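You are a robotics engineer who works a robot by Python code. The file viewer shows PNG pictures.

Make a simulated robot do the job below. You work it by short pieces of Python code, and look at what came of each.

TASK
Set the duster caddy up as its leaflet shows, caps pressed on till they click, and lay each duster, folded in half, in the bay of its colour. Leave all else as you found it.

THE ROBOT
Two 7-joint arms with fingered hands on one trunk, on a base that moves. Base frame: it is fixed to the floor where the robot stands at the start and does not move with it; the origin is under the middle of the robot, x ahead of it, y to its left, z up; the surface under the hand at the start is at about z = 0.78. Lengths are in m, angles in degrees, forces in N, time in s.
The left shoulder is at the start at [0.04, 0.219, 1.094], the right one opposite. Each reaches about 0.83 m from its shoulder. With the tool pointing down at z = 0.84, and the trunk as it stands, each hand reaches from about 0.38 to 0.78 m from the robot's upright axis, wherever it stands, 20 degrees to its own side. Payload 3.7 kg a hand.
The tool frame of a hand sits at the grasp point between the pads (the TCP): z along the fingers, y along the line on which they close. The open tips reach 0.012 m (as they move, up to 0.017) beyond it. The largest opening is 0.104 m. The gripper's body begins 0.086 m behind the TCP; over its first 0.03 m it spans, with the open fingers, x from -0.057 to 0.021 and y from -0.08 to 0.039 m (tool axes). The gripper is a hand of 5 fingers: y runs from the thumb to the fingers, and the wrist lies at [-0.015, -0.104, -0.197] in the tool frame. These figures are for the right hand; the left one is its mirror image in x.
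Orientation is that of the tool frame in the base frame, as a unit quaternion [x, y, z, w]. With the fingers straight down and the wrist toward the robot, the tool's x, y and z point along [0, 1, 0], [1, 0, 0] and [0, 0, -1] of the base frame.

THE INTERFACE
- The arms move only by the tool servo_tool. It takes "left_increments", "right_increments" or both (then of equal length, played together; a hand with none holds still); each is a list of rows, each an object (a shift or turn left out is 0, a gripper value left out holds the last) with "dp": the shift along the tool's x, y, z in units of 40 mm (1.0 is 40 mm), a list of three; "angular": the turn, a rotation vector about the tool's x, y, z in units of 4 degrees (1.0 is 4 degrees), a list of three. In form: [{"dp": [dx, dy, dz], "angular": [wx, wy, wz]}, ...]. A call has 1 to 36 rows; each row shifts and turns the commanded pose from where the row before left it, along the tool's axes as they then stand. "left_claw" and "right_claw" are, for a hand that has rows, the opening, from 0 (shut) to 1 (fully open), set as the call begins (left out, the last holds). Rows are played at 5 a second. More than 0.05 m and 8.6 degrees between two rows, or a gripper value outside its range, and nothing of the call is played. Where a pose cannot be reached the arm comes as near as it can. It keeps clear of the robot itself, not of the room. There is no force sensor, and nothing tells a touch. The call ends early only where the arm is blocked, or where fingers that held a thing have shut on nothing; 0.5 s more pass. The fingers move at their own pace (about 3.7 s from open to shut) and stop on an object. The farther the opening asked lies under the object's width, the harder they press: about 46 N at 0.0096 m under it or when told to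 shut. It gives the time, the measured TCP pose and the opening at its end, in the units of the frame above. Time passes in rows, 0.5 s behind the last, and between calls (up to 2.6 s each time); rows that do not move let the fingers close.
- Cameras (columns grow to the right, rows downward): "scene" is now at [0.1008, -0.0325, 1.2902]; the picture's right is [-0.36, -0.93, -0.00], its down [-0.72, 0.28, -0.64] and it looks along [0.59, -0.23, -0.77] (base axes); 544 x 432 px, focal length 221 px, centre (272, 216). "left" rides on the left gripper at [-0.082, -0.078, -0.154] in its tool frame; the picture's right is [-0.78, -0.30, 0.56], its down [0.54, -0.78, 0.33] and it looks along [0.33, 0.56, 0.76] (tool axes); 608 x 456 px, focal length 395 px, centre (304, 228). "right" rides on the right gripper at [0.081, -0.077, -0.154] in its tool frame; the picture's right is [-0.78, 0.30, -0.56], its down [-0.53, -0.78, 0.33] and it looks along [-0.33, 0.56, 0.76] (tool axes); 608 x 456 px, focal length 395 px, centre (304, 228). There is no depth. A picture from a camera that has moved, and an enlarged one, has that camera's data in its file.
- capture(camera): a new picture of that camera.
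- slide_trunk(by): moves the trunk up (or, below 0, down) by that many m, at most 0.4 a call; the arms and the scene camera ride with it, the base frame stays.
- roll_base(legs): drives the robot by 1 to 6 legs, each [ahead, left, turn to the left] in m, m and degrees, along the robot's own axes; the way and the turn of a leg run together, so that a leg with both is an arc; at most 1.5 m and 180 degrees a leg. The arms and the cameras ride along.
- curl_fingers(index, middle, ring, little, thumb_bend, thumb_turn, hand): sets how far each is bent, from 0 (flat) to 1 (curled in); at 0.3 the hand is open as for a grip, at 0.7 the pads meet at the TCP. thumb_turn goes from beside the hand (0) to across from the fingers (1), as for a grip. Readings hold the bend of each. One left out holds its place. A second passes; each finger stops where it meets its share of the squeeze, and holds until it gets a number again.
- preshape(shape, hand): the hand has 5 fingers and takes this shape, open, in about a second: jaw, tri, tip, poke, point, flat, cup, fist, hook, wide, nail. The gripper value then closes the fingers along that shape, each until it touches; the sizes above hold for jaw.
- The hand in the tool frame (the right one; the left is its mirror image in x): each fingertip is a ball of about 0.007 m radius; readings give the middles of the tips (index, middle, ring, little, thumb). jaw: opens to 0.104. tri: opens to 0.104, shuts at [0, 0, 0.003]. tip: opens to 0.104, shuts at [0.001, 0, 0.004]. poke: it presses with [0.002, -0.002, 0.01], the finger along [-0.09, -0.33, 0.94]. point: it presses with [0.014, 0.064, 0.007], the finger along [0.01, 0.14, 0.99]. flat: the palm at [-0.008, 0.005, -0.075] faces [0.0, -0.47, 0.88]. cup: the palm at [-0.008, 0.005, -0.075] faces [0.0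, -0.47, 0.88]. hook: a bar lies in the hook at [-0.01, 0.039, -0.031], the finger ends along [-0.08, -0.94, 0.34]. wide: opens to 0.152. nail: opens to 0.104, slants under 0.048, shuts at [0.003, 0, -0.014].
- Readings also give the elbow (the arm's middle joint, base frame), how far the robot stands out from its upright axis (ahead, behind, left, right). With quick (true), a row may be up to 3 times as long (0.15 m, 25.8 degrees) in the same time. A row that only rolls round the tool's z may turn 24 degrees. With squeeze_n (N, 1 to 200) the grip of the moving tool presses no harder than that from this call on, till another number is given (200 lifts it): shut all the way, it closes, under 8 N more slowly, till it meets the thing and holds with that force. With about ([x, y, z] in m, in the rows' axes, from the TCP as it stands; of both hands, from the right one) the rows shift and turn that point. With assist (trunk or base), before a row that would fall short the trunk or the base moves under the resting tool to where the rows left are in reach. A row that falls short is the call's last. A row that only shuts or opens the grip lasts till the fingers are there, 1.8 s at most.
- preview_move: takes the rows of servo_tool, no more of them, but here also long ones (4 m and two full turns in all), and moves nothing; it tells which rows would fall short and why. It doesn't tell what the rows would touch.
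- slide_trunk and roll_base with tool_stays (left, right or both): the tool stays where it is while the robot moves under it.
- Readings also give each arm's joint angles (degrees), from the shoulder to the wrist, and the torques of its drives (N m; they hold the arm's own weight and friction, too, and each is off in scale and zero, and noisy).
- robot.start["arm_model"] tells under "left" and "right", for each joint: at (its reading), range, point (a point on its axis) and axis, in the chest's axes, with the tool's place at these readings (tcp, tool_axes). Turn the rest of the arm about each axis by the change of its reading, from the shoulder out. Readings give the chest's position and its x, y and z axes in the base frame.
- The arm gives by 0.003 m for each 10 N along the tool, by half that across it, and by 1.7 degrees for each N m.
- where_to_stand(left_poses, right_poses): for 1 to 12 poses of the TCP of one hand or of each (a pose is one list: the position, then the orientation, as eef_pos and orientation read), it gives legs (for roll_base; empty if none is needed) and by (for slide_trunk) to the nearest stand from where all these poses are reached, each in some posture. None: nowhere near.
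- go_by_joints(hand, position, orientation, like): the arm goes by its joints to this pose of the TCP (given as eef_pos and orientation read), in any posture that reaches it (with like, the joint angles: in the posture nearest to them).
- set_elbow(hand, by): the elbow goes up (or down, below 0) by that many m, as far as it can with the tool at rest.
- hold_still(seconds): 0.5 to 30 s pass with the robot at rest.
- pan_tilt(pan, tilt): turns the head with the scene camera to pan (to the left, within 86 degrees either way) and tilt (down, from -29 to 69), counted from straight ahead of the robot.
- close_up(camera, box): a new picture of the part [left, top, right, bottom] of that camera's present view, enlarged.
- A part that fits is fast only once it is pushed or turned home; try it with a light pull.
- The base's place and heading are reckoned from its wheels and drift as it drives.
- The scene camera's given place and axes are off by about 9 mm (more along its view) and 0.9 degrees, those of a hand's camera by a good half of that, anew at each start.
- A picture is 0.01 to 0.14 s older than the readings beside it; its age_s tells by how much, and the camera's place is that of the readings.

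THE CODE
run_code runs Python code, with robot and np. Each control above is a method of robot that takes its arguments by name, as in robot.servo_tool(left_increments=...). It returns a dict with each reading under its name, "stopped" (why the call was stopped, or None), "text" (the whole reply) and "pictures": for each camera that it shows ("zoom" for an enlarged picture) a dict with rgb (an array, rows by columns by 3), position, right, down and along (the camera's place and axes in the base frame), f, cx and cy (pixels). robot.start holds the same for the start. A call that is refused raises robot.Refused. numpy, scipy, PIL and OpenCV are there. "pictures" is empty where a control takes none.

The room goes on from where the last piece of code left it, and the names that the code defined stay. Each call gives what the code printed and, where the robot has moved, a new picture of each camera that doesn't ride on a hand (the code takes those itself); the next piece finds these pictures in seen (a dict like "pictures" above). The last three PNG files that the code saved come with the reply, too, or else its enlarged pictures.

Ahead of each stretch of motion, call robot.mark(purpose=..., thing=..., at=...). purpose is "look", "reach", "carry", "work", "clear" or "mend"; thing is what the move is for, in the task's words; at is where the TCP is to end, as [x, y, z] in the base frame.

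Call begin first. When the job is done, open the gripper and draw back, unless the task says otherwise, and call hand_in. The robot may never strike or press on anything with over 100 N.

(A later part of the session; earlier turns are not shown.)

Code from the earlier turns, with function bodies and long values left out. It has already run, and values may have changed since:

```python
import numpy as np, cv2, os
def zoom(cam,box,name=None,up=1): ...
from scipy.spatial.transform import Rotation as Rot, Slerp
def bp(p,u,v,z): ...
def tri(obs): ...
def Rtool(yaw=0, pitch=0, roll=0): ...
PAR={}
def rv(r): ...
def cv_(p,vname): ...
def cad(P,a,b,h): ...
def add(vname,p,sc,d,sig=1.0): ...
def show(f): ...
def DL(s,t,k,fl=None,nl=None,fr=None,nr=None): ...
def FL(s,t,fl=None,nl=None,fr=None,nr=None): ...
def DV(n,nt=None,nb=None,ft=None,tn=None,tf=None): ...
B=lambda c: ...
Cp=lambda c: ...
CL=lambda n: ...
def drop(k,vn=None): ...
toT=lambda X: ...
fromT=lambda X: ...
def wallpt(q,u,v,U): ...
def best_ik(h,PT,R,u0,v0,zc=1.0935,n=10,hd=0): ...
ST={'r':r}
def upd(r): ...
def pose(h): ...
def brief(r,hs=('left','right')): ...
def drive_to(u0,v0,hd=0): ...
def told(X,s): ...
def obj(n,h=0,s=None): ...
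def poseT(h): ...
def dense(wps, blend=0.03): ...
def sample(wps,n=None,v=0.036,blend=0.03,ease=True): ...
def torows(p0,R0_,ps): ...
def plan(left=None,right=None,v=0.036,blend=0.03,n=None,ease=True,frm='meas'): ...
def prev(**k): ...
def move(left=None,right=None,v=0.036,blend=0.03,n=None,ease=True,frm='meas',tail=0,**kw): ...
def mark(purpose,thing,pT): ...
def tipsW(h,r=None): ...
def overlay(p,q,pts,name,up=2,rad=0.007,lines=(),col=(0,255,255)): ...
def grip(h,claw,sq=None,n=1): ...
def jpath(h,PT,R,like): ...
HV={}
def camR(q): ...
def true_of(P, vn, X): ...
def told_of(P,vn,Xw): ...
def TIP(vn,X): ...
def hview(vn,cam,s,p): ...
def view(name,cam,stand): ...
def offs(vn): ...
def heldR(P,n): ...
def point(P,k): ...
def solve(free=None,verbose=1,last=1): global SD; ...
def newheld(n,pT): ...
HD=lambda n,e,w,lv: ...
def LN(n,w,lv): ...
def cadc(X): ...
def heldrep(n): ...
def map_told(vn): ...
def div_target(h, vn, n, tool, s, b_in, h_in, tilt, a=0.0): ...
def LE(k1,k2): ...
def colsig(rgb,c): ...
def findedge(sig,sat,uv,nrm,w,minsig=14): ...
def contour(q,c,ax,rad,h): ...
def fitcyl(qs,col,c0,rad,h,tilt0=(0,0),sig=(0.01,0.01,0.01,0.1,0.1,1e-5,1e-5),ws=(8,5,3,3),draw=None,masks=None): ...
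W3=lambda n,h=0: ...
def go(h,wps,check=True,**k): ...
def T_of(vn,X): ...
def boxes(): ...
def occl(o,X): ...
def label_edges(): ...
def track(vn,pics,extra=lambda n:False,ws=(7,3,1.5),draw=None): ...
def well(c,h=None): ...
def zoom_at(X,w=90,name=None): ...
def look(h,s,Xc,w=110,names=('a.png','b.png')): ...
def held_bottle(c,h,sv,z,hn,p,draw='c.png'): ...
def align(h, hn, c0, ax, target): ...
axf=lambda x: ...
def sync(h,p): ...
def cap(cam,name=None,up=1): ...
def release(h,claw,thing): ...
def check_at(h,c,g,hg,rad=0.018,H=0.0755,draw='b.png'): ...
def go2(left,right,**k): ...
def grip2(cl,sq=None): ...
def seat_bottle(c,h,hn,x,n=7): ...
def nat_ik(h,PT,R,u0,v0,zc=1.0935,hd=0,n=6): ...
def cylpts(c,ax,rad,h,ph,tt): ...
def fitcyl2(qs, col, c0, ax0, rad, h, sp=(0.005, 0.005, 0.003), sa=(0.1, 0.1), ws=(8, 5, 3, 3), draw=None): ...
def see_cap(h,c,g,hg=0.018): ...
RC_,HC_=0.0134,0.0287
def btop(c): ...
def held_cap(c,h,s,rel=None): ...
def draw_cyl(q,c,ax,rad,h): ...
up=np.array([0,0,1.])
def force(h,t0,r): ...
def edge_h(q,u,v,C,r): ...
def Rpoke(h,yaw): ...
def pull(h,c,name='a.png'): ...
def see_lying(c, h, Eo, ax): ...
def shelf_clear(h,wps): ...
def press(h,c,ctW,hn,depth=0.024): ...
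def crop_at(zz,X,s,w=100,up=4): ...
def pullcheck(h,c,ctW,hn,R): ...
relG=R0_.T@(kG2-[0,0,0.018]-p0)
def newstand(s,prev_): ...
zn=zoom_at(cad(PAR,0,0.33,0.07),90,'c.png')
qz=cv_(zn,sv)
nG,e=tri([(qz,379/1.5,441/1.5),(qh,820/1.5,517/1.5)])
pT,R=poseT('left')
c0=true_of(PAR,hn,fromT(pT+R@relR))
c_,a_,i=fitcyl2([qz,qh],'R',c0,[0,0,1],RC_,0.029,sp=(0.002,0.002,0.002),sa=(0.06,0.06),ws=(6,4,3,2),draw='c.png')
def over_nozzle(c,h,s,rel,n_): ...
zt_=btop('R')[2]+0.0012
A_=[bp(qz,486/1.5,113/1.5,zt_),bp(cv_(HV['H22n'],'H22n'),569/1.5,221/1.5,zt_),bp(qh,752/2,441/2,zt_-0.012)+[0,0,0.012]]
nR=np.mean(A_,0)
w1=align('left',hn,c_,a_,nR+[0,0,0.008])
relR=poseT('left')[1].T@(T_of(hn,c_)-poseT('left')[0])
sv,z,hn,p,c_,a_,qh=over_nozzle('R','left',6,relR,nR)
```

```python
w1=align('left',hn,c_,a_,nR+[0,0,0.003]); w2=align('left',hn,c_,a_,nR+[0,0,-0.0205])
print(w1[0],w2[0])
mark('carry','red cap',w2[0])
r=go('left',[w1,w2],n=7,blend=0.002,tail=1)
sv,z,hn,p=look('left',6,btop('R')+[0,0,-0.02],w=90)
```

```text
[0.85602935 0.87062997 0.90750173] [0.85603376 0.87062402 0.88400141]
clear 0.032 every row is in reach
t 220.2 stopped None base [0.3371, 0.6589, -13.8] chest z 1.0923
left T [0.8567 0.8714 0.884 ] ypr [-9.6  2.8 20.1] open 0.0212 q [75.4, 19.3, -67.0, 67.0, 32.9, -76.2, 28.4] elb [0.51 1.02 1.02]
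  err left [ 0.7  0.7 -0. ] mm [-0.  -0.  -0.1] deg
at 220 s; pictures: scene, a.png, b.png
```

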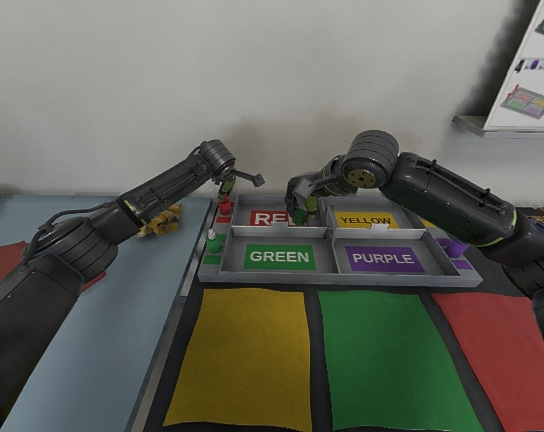

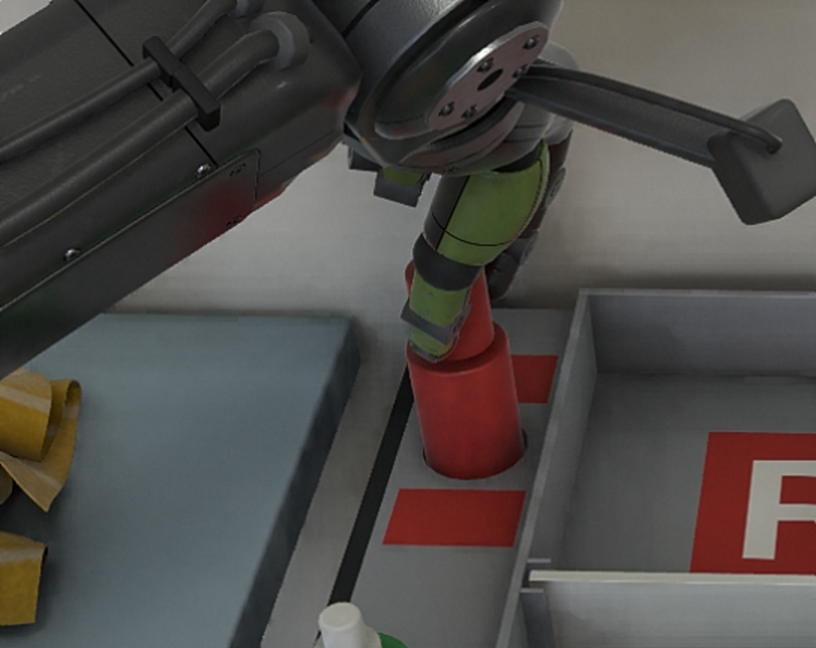

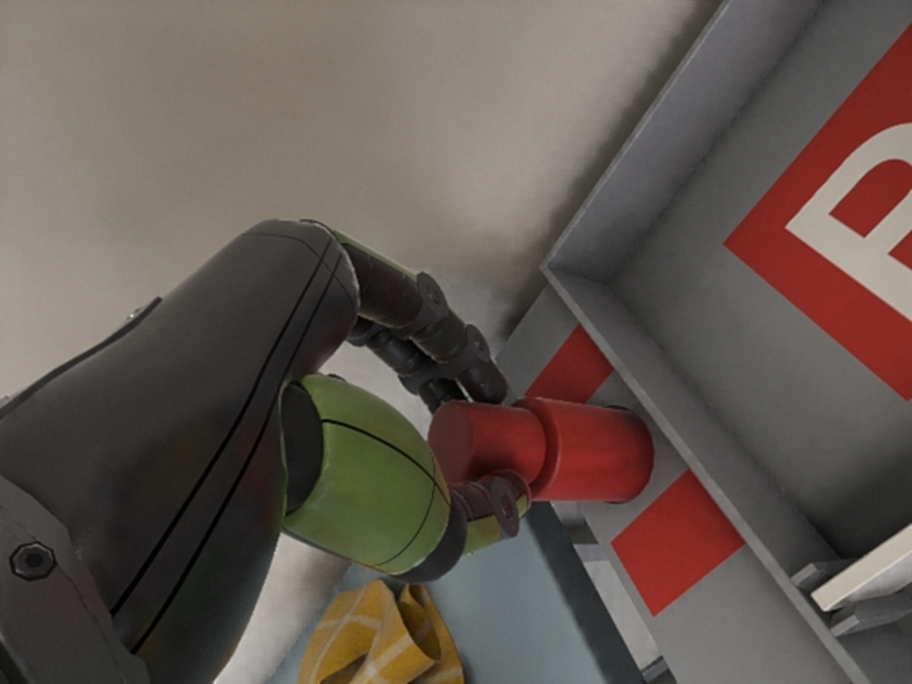

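```python
track(sv,[z]); track(hn,[p]); print(offs(hn))
ctW=np.r_[nR[:2],btop('R')[2]+0.0096]; t=T_of(hn,ctW); print(t)
p0,R0=poseT('left')
for yaw,pit,rol in((-9.6,8,0),(-9.6,8,8),(-20,8,0),(-9.6,8,12)):
    R=Rtool(yaw,pit,rol); wps=[(p0+[0,0,0.012],R0),(np.r_[t[:2],0.9115],R),(np.r_[t[:2],0.875],R)]
    a,W=plan(left=wps,n=8); print(yaw,pit,rol,shelf_clear('left',wps),robot.preview_move(**a)['text'][:200].replace('\n',' | '))
zb=zoom_at(btop('R')+[0,0,-0.02],90,'a.png'); zR0=zb
```

```text
S25n 31 rms 0.79 [(('LN', ('DL', 1, 1, 1, -1, 1), ('DL', 1, 1, 1, 1, 1
H25n 27 rms 0.50 []
[ 1.5 -4.6  0.2]
[0.85684266 0.87360415 0.89422323]
-9.6 8 0 0.031 every row is in reach | left fingertips at the last pose, as now bent (base frame): [[1.051, 0.634, 0.874], [1.058, 0.648, 0.874], [1.034, 0.677, 0.936], [1.037, 0.688, 0.941], [1.021, 0.656, 0.87]]
-9.6 8 8 0.031 every row is in reach | left fingertips at the last pose, as now bent (base frame): [[1.051, 0.634, 0.873], [1.058, 0.649, 0.875], [1.031, 0.669, 0.939], [1.033, 0.679, 0.945], [1.021, 0.656, 0.87]]
-20 8 0 0.023 every row is in reach | left fingertips at the last pose, as now bent (base frame): [[1.048, 0.632, 0.874], [1.058, 0.644, 0.874], [1.04, 0.677, 0.936], [1.044, 0.687, 0.941], [1.023, 0.658, 0.87]]
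-9.6 8 12 0.031 every row is in reach | left fingertips at the last pose, as now bent (base frame): [[1.051, 0.635, 0.872], [1.058, 0.649, 0.876], [1.029, 0.665, 0.94], [1.031, 0.674, 0.947], [1.021, 0.656, 0.87]]
at 220 s; pictures: scene, a.png
```

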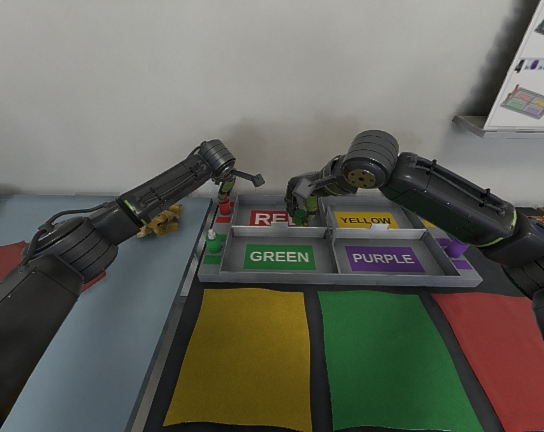

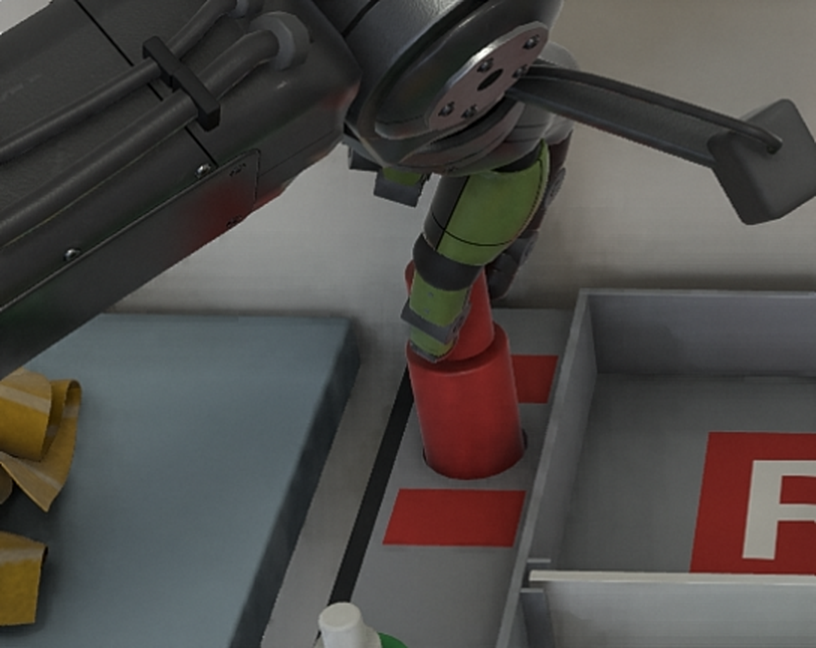

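```python
mark('work','red cap',np.r_[t[:2],0.9115])
r=grip('left',0.33,200)
p0,R0=poseT('left'); R=Rtool(-9.6,8,0)
Rm=Rot.from_matrix(R0); Rmid=(Rot.from_rotvec((Rot.from_matrix(R)*Rm.inv()).as_rotvec()*0.35)*Rm).as_matrix()
r=go('left',[(p0+[0,0.001,0.017],Rmid),(np.r_[t[:2],0.9125],R)],n=5,blend=0.005)
r=grip('left',0.0,200)
sv,z,hn,p=look('left',6,btop('R')+[0,0,-0.02],w=90); track(sv,[z]); track(hn,[p]); print(offs(hn)); zR0=z
tp_=tipsW('left')[[0,1,4]]; print(toT(tp_.mean(0)),tp_[:,2],T_of(hn,ctW))
```

```text
t 221.5 stopped None base [0.3371, 0.6589, -13.8] chest z 1.0923
left T [0.8567 0.8713 0.8841] ypr [-9.6  2.8 20.1] open 0.0342 q [75.4, 19.3, -67.0, 67.0, 32.9, -76.2, 28.4] elb [0.51 1.02 1.02]
  tips [[-0.0078, 0.0241, 0.0035], [0.0074, 0.024, 0.0047], [0.0, -0.0251, 0.0029]]
clear 0.031 every row is in reach
t 223.0 stopped None base [0.3371, 0.6589, -13.8] chest z 1.0922
left T [0.8565 0.874  0.9129] ypr [-9.7  8.1 -0.1] open 0.0342 q [72.2, 27.5, -57.0, 72.6, 45.9, -67.1, 28.5] elb [0.49 1.07 1.01]
  err left [-0.4  0.4  0.4] mm [-0.1 -0.  -0.2] deg
t 224.9 stopped None base [0.3371, 0.6589, -13.8] chest z 1.0922
left T [0.8569 0.8738 0.9126] ypr [-9.7  8.  -0.1] open 0.0 q [72.2, 27.4, -57.0, 72.5, 45.8, -67.0, 28.5] elb [0.49 1.07 1.02]
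  tips [[-0.007, 0.0046, 0.004], [0.0094, 0.0003, 0.0023], [-0.0008, -0.0016, 0.001]]
S26n 30 rms 0.46 []
H26n 33 rms 0.47 []
[ 1.5 -4.  -0.4]
[0.85800027 0.87397019 0.91065553] [0.90962096 0.91065242 0.9116932 ] [0.85696479 0.8733464  0.89476106]
at 225 s; pictures: scene, a.png, b.png
```

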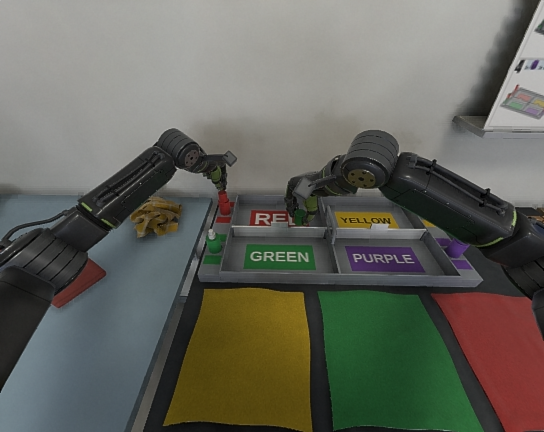

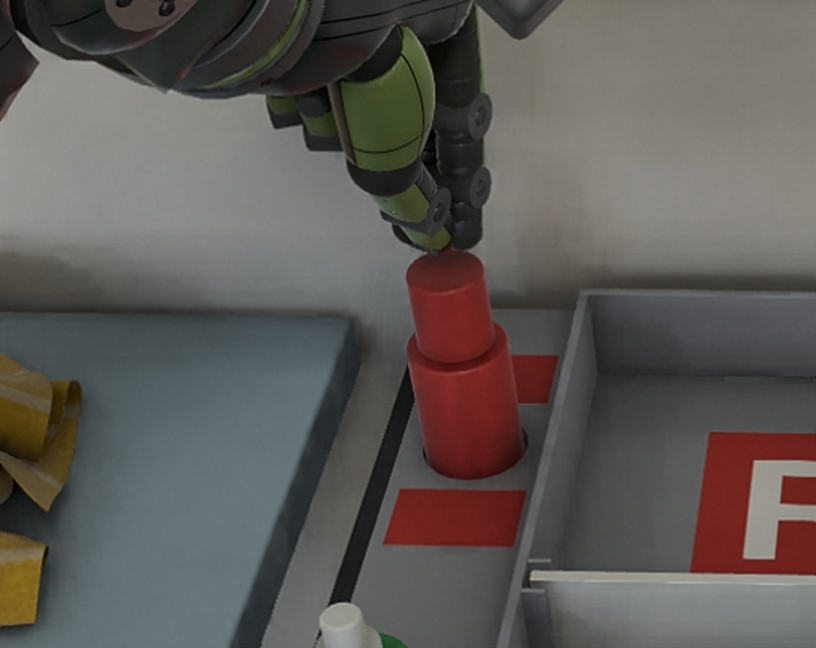

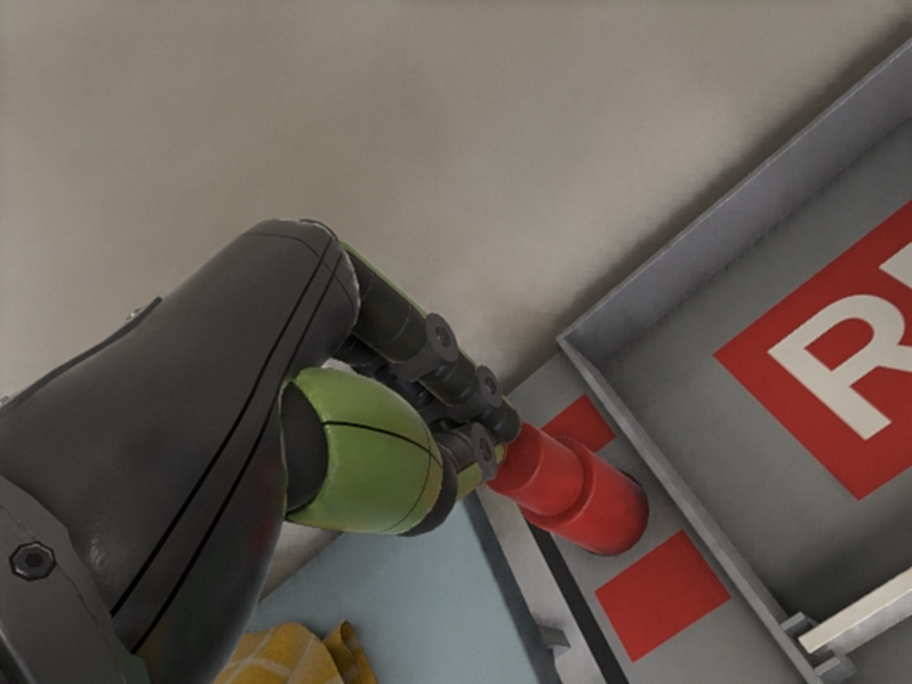

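```python
mark('work','red cap',T_of(hn,ctW))
touch,t0=press('left','R',ctW,hn,depth=0.024)
z1=zoom_at(btop('R')+[0,0,-0.02],90,'a.png')
X=btop('R')+[0,0,-0.012]
from PIL import Image
Image.fromarray(np.hstack([crop_at(zR0,X,6,130,4),crop_at(z1,X,6,130,4)])).save('b.png')
```

```text
shift to touch [-1.  -0.6 -9.4]
t 226.6 stopped None base [0.3371, 0.6589, -13.8] chest z 1.0922
left T [0.8566 0.8684 0.9009] ypr [-9.9  9.9 -0.8] open 0.0 q [70.0, 27.4, -56.7, 72.7, 44.2, -63.9, 29.2] elb [0.49 1.07 1.  ]
force [  1.    2.  -28.3] from touch [ 1.2 -4.7 -2.6] [[-0.0079, -0.0018, 0.0012], [0.0089, 0.0005, 0.0006], [0.0, 0.0052, -0.0019]]
at 227 s; pictures: scene, a.png, b.png
```

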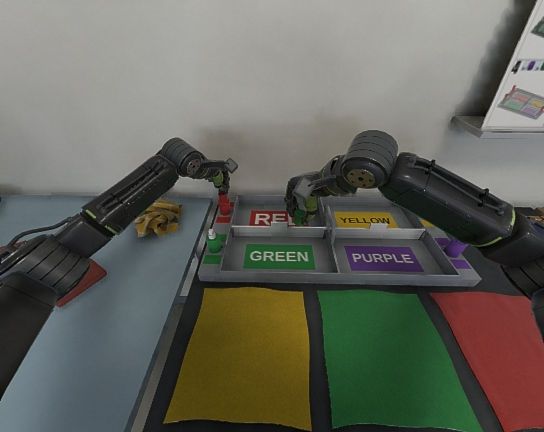

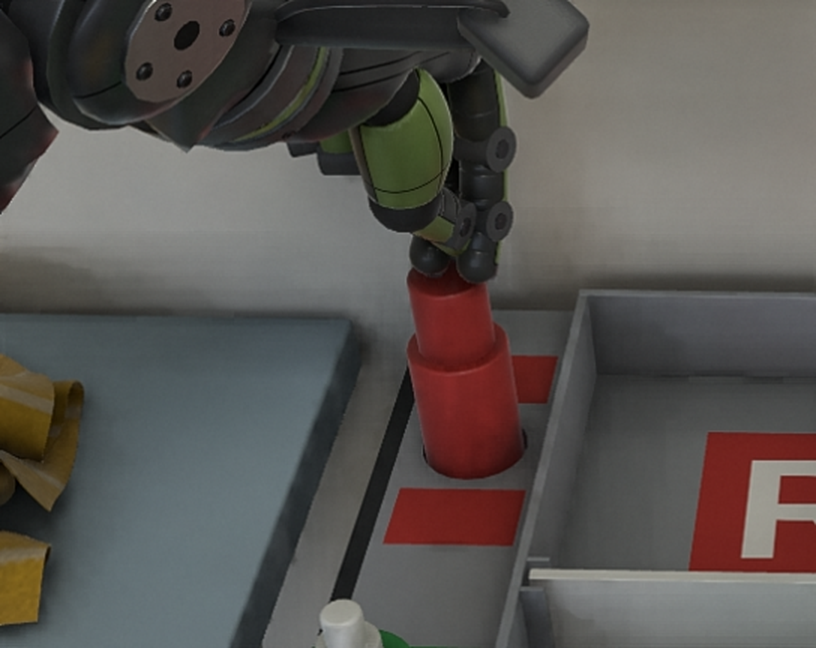

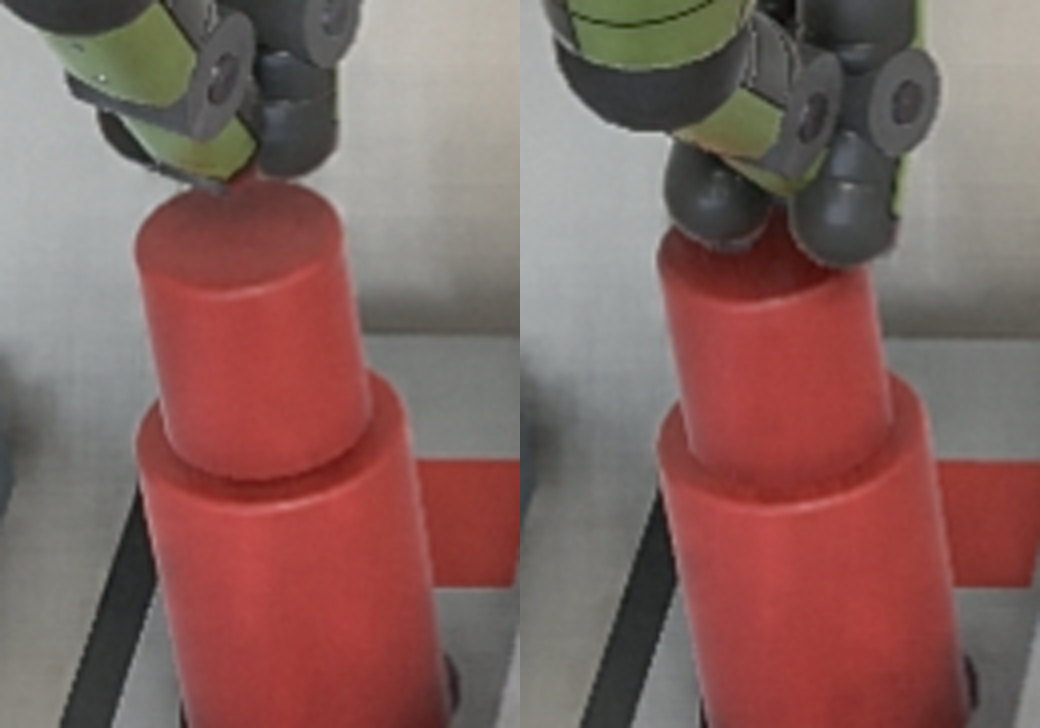

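```python
print(robot.preview_move(left_increments=[{'dp':[0,0,0]}])['text']); print(tipsW('left').round(3))
```

```text
every row is in reach
left fingertips at the last pose, as now bent (base frame): [[1.031, 0.641, 0.878], [1.039, 0.657, 0.878], [1.034, 0.676, 0.943], [1.037, 0.687, 0.948], [1.041, 0.646, 0.883]]
[[1.032 0.637 0.9  ]
 [1.041 0.651 0.9  ]
 [1.032 0.673 0.964]
 [1.037 0.685 0.969]
 [1.041 0.641 0.904]]
at 227 s; pictures: scene
```

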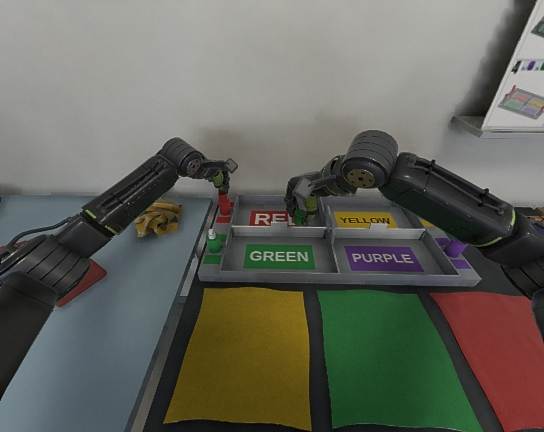

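```python
def pullcheck2(h,c,ctW,hn,R):
    t=T_of(hn,ctW); g=np.r_[t[:2],t[2]-0.012]
    r=move(**{h:[(np.r_[t[:2],t[2]+0.013],R)]},n=2,ease=False,frm='cmd')
    r=grip(h,0.35,200)
    assert ST['r'][h+'_opening']>0.031
    r=move(**{h:[(g,R)]},n=3,tail=0)
    r=grip(h,0.15,6)
    return pull(h,c)
p0,R0_=pullcheck2('left','R',ctW,hn,Rtool(-9.6,6,0))
```

```text
t 227.6 stopped None base [0.3372, 0.659, -13.8] chest z 1.092
left T [0.8568 0.8732 0.9077] ypr [-9.7  6.1  0.4] open 0.0 q [72.6, 26.1, -56.8, 70.1, 46.4, -68.4, 26.9] elb [0.49 1.06 1.02]
  err left [-0.2 -0.1 -0.1] mm [ 0.3 -0.2 -0.1] deg
t 229.3 stopped None base [0.3371, 0.6589, -13.8] chest z 1.0921
left T [0.8572 0.8735 0.9076] ypr [-9.7  6.   0.2] open 0.0371 q [72.7, 26.0, -56.7, 69.8, 46.6, -68.4, 26.8] elb [0.49 1.06 1.02]
  tips [[-0.0089, 0.0253, 0.0055], [0.0088, 0.0248, 0.0036], [0.0018, -0.0276, 0.0021]]
t 230.3 stopped None base [0.3371, 0.6589, -13.8] chest z 1.0921
left T [0.857  0.8733 0.8827] ypr [-9.7  6.   0.2] open 0.0365 q [70.1, 26.1, -57.1, 69.8, 45.1, -65.9, 27.2] elb [0.49 1.06 1.  ]
  err left [ 0.  -0.1 -0.1] mm [ 0.2 -0.  -0.1] deg
t 231.6 stopped None base [0.3371, 0.6589, -13.8] chest z 1.0921
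left T [0.857  0.8731 0.8822] ypr [-9.7  6.   0.2] open 0.0218 q [70.1, 26.0, -57.1, 69.7, 45.1, -65.9, 27.2] elb [0.49 1.06 1.  ]
  tips [[-0.0092, 0.0164, 0.0043], [0.0085, 0.0178, 0.0039], [0.0003, -0.0178, 0.0028]]
t 232.4 stopped None base [0.3371, 0.6589, -13.8] chest z 1.0921
left T [0.8573 0.8733 0.8883] ypr [-9.7  6.   0.2] open 0.022 q [71.4, 26.4, -58.5, 69.7, 46.3, -65.9, 27.7] elb [0.49 1.06 1.01]
  err left [0.3 0.2 0.1] mm [0. 0. 0.] deg
at 232 s; pictures: scene, a.png
```

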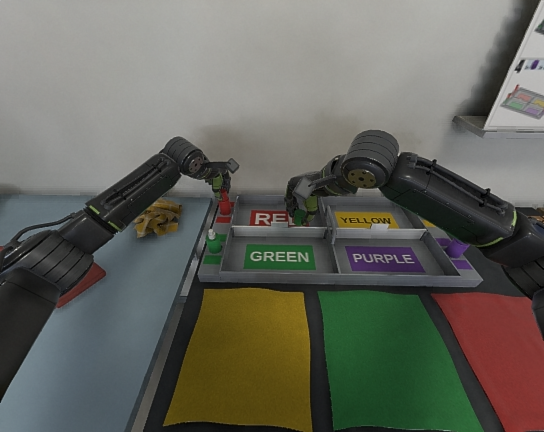

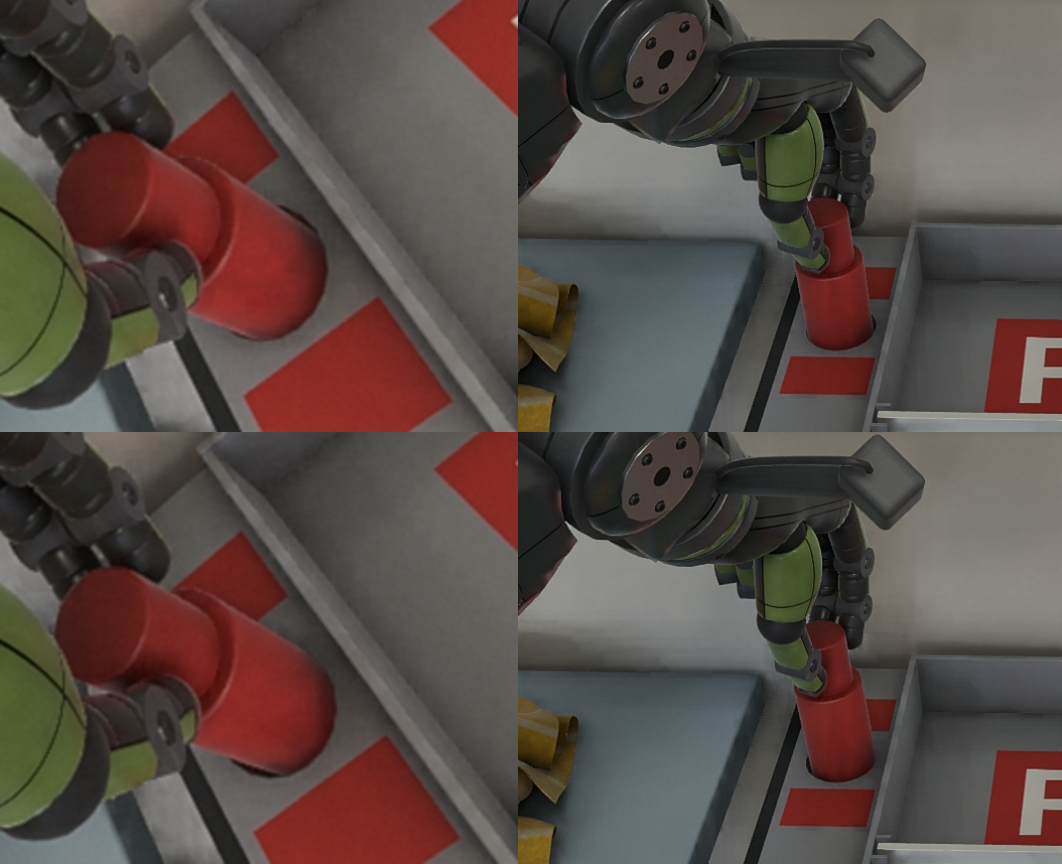

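```python
r=move(left=[(p0-[0,0,0.0005],R0_)],n=2,ease=False)
r=release('left',0.36,'red cap')
pL,RL=poseT('left'); pR,RR=poseT('right')
print(relG, toT(nG), told(nG,6), RR@relG)
```

```text
t 233.1 stopped None base [0.3371, 0.6589, -13.8] chest z 1.0921
left T [0.8568 0.8729 0.8824] ypr [-9.7  6.   0.2] open 0.022 q [70.8, 26.4, -58.5, 69.8, 45.9, -65.4, 27.9] elb [0.49 1.06 1.01]
  err left [-0.2 -0.1  0.7] mm [0. 0. 0.] deg
t 234.4 stopped None base [0.3371, 0.6589, -13.8] chest z 1.0921
left T [0.8567 0.873  0.8821] ypr [-9.7  6.   0.2] open 0.0382 q [70.8, 26.4, -58.5, 69.8, 45.9, -65.4, 27.9] elb [0.49 1.06 1.01]
[-0.00131159 -0.00191549  0.01678928] [0.70680374 0.88988613 0.88562906] [0.88395592 0.68429294 0.88562906] [ 2.35590382e-05 -1.57126982e-03 -1.68760145e-02]
at 234 s; pictures: scene
```

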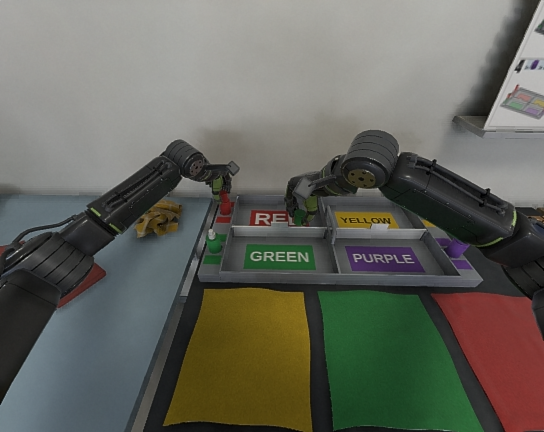

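```python
R=Rtool(37,4,0); nt=toT(told(nG,6))-np.array([-0.0015,0.009,0.001]); hv=nt+[0,0,0.011]-R@relG; print(hv)
mark('clear','red cap',[0.70,1.13,0.98])
Lw=[(pL+[0,0,0.06],RL),(np.array([0.80,1.02,0.99]),Rtool(-3,6,0)),(np.array([0.70,1.13,0.98]),Rtool(0,6,0))]
Rw=[(pR+[0.004,0.03,0],RR),(hv+[-0.002,-0.03,0.03],R),(hv+[0,0,0.012],R),(hv,R)]
a,W=plan(left=Lw,right=Rw,n=14,blend=0.02); print(robot.preview_move(**a)['text'])
SL=sample(W['left'],14,0.036,0.02,True); SR=sample(W['right'],14,0.036,0.02,True)
for l,r_ in zip(SL,SR): print(l[0].round(3),r_[0].round(3),np.linalg.norm(l[0]-r_[0]).round(3))
```

```text
[0.70008364 0.86503961 0.91251106]
every row is in reach
left fingertips at the last pose, as now bent (base frame): [[0.969, 0.92, 0.978], [0.974, 0.937, 0.978], [0.94, 0.961, 1.036], [0.942, 0.973, 1.042], [0.92, 0.94, 0.974]]
right fingertips at the last pose, as now bent (base frame): [[0.894, 0.691, 0.909], [0.903, 0.675, 0.91], [0.885, 0.65, 0.976], [0.888, 0.638, 0.981], [0.866, 0.669, 0.908]]
[0.857 0.873 0.899] [0.68  0.652 0.955] 0.289
[0.857 0.874 0.928] [0.682 0.67  0.955] 0.269
[0.851 0.887 0.946] [0.684 0.689 0.954] 0.259
[0.842 0.912 0.955] [0.686 0.707 0.953] 0.257
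[0.832 0.937 0.963] [0.687 0.726 0.951] 0.256
[0.822 0.963 0.971] [0.689 0.745 0.95 ] 0.257
[0.812 0.989 0.98 ] [0.691 0.763 0.948] 0.258
[0.801 1.014 0.987] [0.693 0.782 0.947] 0.26
[0.785 1.037 0.988] [0.695 0.8   0.945] 0.257
[0.766 1.058 0.987] [0.696 0.819 0.944] 0.253
[0.746 1.079 0.985] [0.698 0.836 0.94 ] 0.251
[0.727 1.1   0.983] [0.699 0.853 0.932] 0.254
[0.708 1.122 0.981] [0.7   0.865 0.92 ] 0.264
[0.7  1.13 0.98] [0.7   0.865 0.913] 0.273
at 234 s; pictures: scene
```

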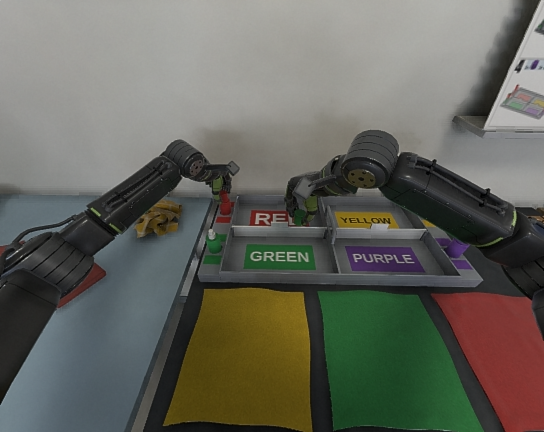

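```python
mark('carry','green cap',hv)
r=go2(Lw,Rw,n=14,blend=0.02,tail=1)
sv,z,hn,p,c_,a_,qh=over_nozzle('G','right',6,relG,nG)
```

```text
clear 0.03 every row is in reach
t 238.5 stopped None base [0.3371, 0.6589, -13.8] chest z 1.0929
left T [0.7006 1.1302 0.9795] ypr [-0.2  6.  -0.3] open 0.0382 q [62.6, 72.2, -42.1, 99.8, 68.9, -72.6, 22.5] elb [0.32 1.23 1.06]
right T [0.7    0.8654 0.9124] ypr [36.8  4.1 -0.2] open 0.0198 q [79.0, 1.3, -73.6, 80.5, 50.3, -71.3, 39.8] elb [0.52 0.51 1.04]
  err left [ 0.6  0.2 -0.5] mm [-0.3 -0.  -0.3] deg
  err right [-0.   0.3 -0.1] mm [-0.1 -0.2 -0.2] deg
S27n 58 rms 0.92 [(('LN', ('DL', 1, -1, 1, 1, 1), ('DL', 1, -1, 1, 1, 
H27n 34 rms 1.09 [(('LN', ('DL', 1, 1, 1, 1, -1), ('DL', 1, 1, 1, -1, 
[-3.1  9.8  0.1]
cap bottom vs nozzle [-1.   1.   9.7] predicted [-1.   1.4 10.6] tilt [-1.4 -0.4] ([39, 65], 0.24)
at 238 s; pictures: scene, c.png, b.png, a.png
```

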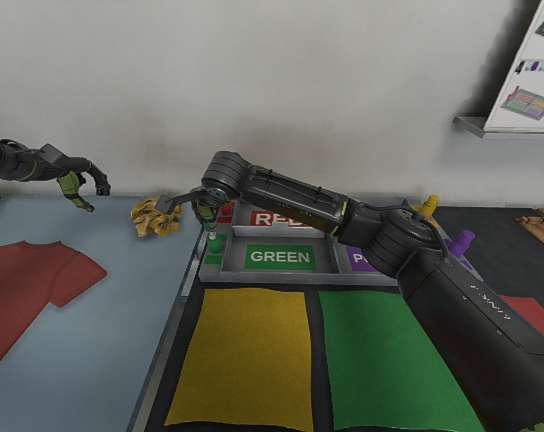

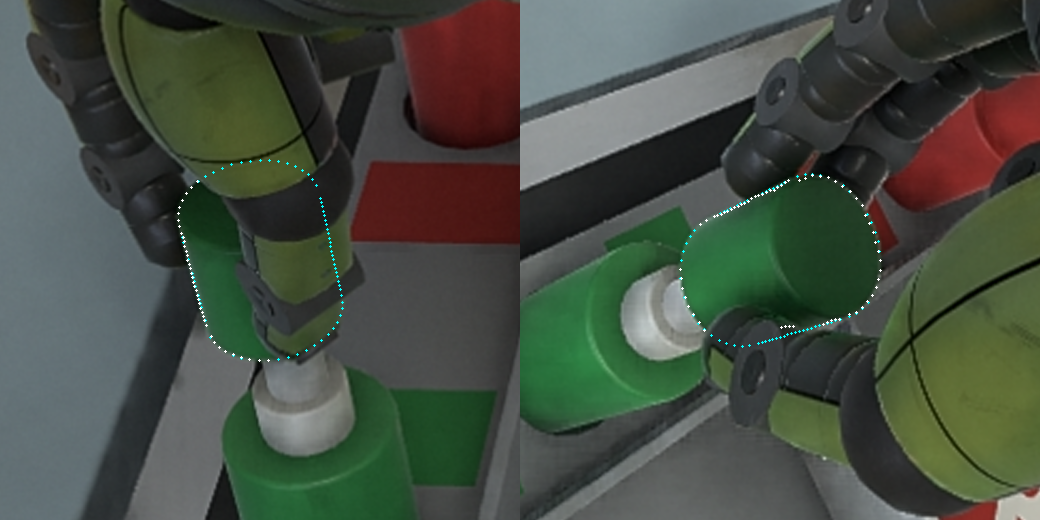

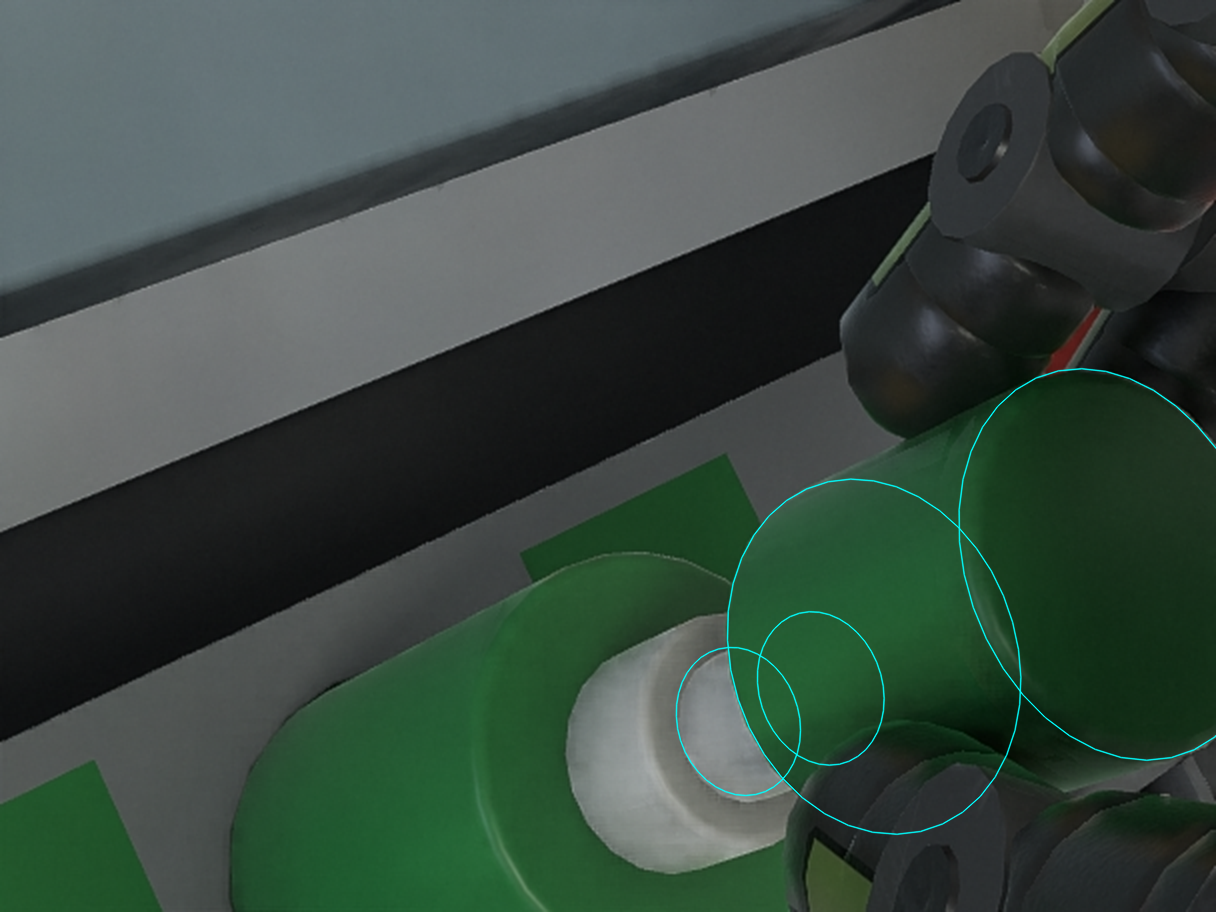

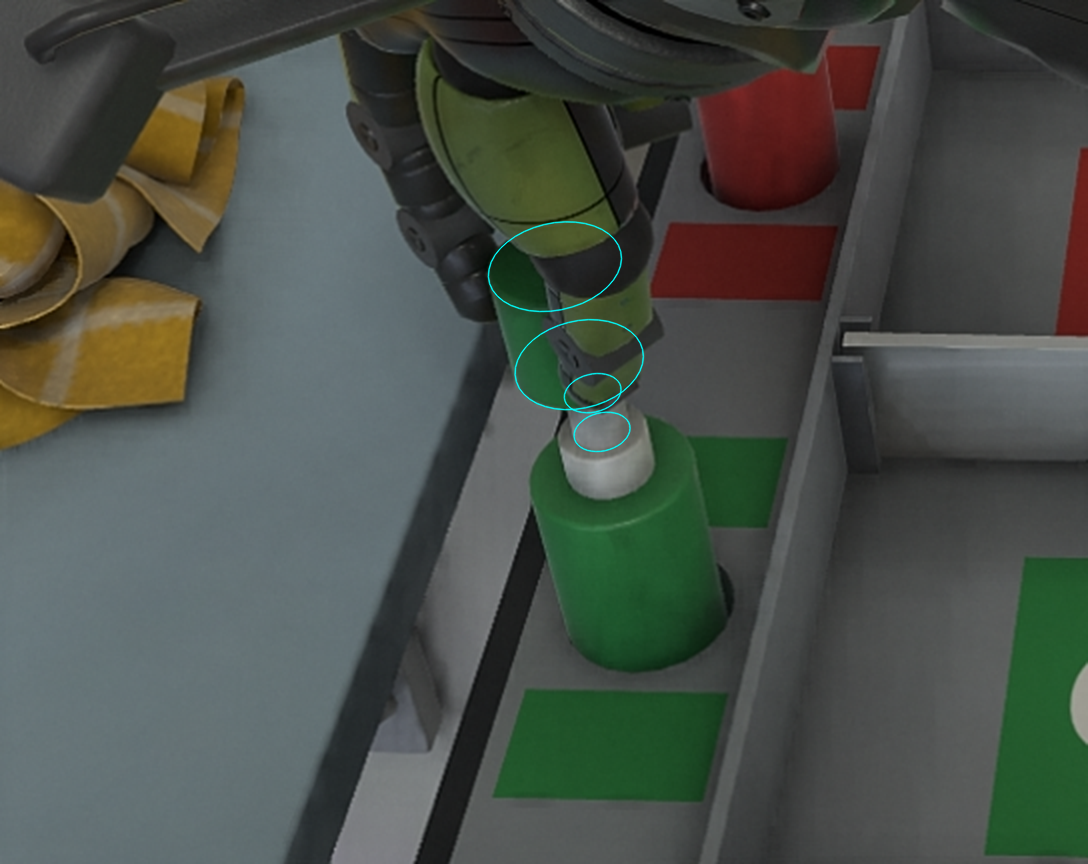

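```python
w1=align('right',hn,c_,a_,nG+[0,0,0.003]); w2=align('right',hn,c_,a_,nG+[0,0,-0.0205])
mark('carry','green cap',w2[0])
r=go('right',[w1,w2],n=7,blend=0.002,tail=1)
sv,z,hn,p=look('right',6,btop('G')+[0,0,-0.02],w=90); track(sv,[z]); track(hn,[p]); print(offs(hn))
```

```text
clear 0.169 every row is in reach
t 240.2 stopped None base [0.3371, 0.6589, -13.8] chest z 1.0929
right T [0.7014 0.8652 0.8819] ypr [36.9  2.7  0.7] open 0.0198 q [76.2, 1.1, -74.6, 78.6, 49.4, -69.2, 39.0] elb [0.52 0.51 1.02]
  err right [ 0.3  0.1 -0.6] mm [ 0.1  0.1 -0. ] deg
S28n 48 rms 0.99 [(('LN', ('DL', 1, 1, -1, -1, 1), ('DL', 1, 1, -1, 1,
H28n 21 rms 1.37 [(('LN', ('DL', 1, 1, 1, 1, 1), ('DL', 1, 1, 1, 1, -1
[-3.4  5.9  1.3]
at 240 s; pictures: scene, a.png, b.png
```

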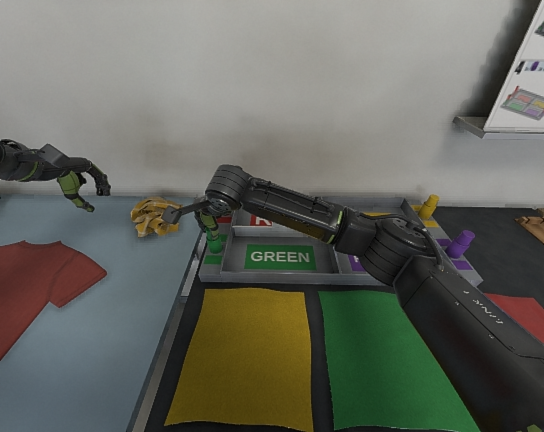

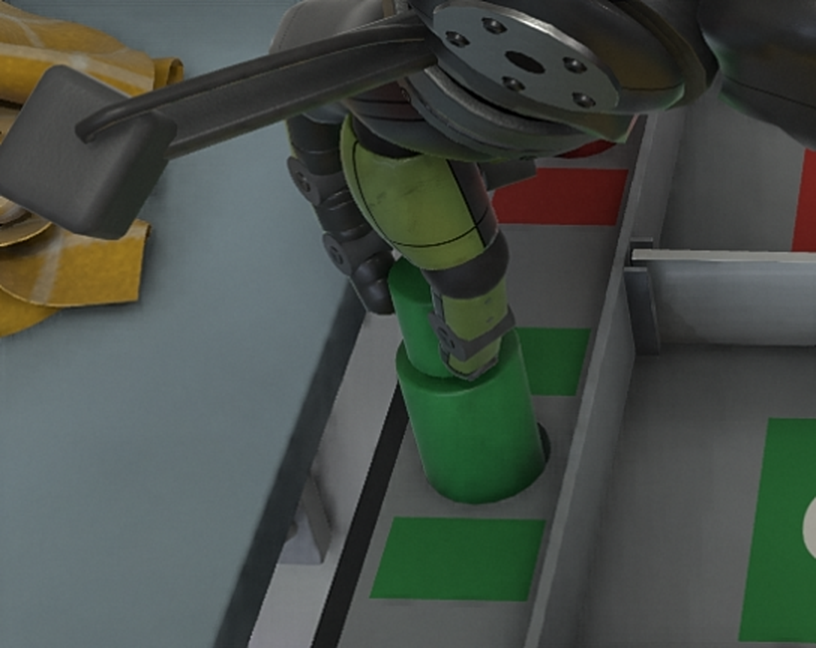

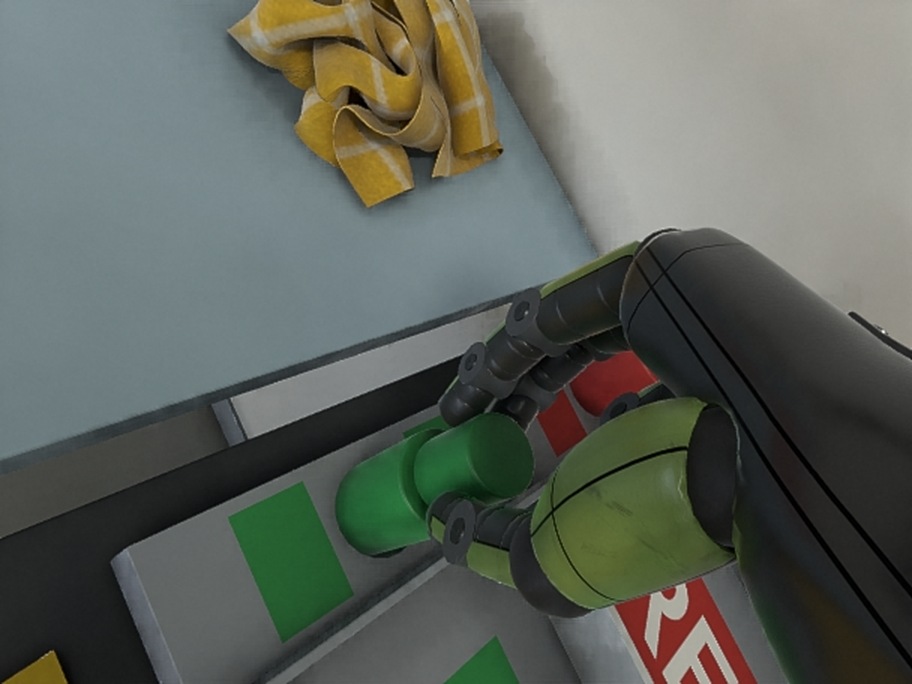

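```python
ctW=np.r_[nG[:2],btop('G')[2]+0.0096]; hn_old='H27n'; t=T_of(hn_old,ctW); print(t,T_of(hn,ctW))
mark('work','green cap',np.r_[t[:2],0.912])
r=grip('right',0.33,200)
p0,R0=poseT('right'); R=Rtool(37,8,0)
r=go('right',[(p0+[0,0,0.017],R0),(np.r_[t[:2],0.9125],R)],n=4,blend=0.005)
r=grip('right',0.0,200)
sv,z,hn,p=look('right',6,btop('G')+[0,0,-0.02],w=90); track(sv,[z]); track(hn,[p]); print(offs(hn)); zG0=z
tp_=tipsW('right')[[0,1,4]]; print(toT(tp_.mean(0)),tp_[:,2],T_of(hn,ctW),T_of(hn_old,ctW))
```

```text
[0.70122938 0.86287304 0.89411738] [0.70196389 0.86662515 0.8928181 ]
t 241.5 stopped None base [0.3371, 0.6589, -13.8] chest z 1.0929
right T [0.7014 0.8653 0.882 ] ypr [36.9  2.7  0.7] open 0.0349 q [76.2, 1.1, -74.6, 78.6, 49.4, -69.2, 39.0] elb [0.52 0.51 1.02]
  tips [[0.0086, 0.024, 0.0034], [-0.0092, 0.025, 0.0039], [-0.0012, -0.0257, 0.0026]]
clear 0.169 every row is in reach
t 243.0 stopped None base [0.3371, 0.6589, -13.8] chest z 1.0929
right T [0.7008 0.8627 0.9122] ypr [36.9  7.6 -0.1] open 0.0351 q [77.2, 3.3, -73.3, 84.3, 46.2, -69.5, 41.8] elb [0.52 0.5  1.03]
  err right [-0.4 -0.1 -0.3] mm [-0.3  0.3 -0.1] deg
t 244.7 stopped None base [0.3371, 0.6589, -13.8] chest z 1.0929
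right T [0.7007 0.8627 0.9123] ypr [36.9  7.6 -0.1] open 0.0 q [77.2, 3.3, -73.3, 84.3, 46.3, -69.5, 41.7] elb [0.52 0.5  1.03]
  tips [[0.0089, 0.0024, 0.004], [-0.0094, 0.0031, 0.0045], [-0.0001, -0.0051, 0.0023]]
S29n 50 rms 0.56 []
H29n 34 rms 1.58 [(('LN', ('DL', 1, 1, 1, 1, -1), ('DL', 1, 1, 1, -1, 
[-3.4  9.5  1. ]
[0.70160095 0.86341139 0.90890684] [0.90881754 0.90840869 0.90949429] [0.70167924 0.8630878  0.89340557] [0.70122938 0.86287304 0.89411738]
at 245 s; pictures: scene, a.png, b.png
```

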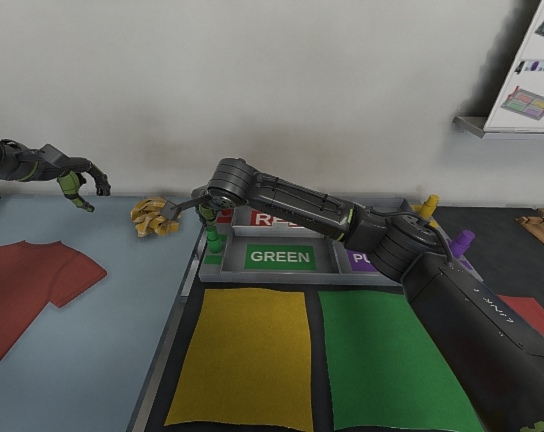

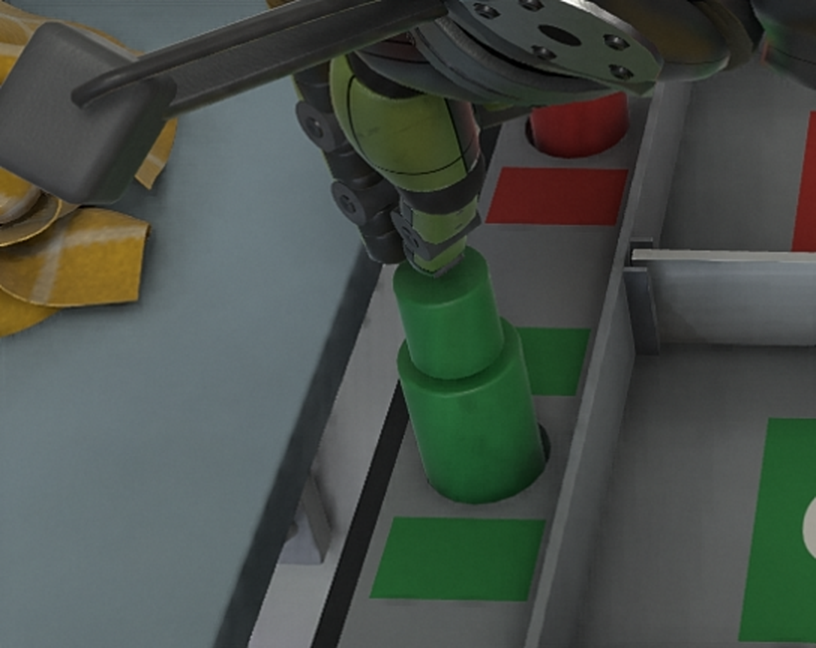

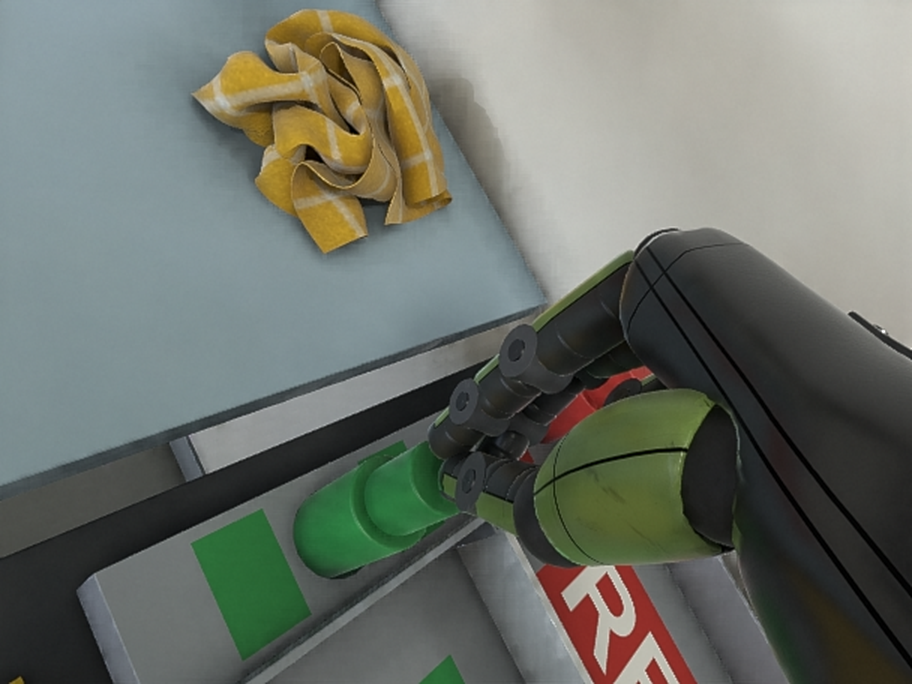

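```python
mark('work','green cap',T_of(hn,ctW))
touch,t0=press('right','G',ctW,hn,depth=0.024); stoppedG=ST['r']['stopped']
z1=zoom_at(btop('G')+[0,0,-0.02],90,'a.png')
X=btop('G')+[0,0,-0.012]
Image.fromarray(np.hstack([crop_at(zG0,X,6,150,3),crop_at(z1,X,6,150,3)])).save('b.png')
print(robot.preview_move(right_increments=[{'dp':[0,0,0]}])['text']); print(tipsW('right').round(3))
```

```text
shift to touch [ 0.1 -0.3 -9.5]
t 246.4 stopped None base [0.3371, 0.659, -13.8] chest z 1.0923
right T [0.7004 0.8684 0.8992] ypr [37.2  9.8  0.4] open 0.0 q [75.8, 3.8, -75.1, 84.5, 44.0, -65.7, 43.1] elb [0.52 0.49 1.02]
force [ -1.   -8.  -28.7] from touch [-0.6  5.6 -3.8] [[0.0081, -0.0014, 0.0021], [-0.0101, -0.0089, -0.0043], [-0.0004, 0.0083, -0.0025]]
every row is in reach
right fingertips at the last pose, as now bent (base frame): [[0.88, 0.68, 0.877], [0.879, 0.66, 0.882], [0.882, 0.645, 0.943], [0.885, 0.633, 0.948], [0.891, 0.676, 0.883]]
[[0.88  0.687 0.897]
 [0.88  0.667 0.902]
 [0.88  0.65  0.962]
 [0.884 0.64  0.966]
 [0.892 0.683 0.903]]
at 246 s; pictures: scene, a.png, b.png
```

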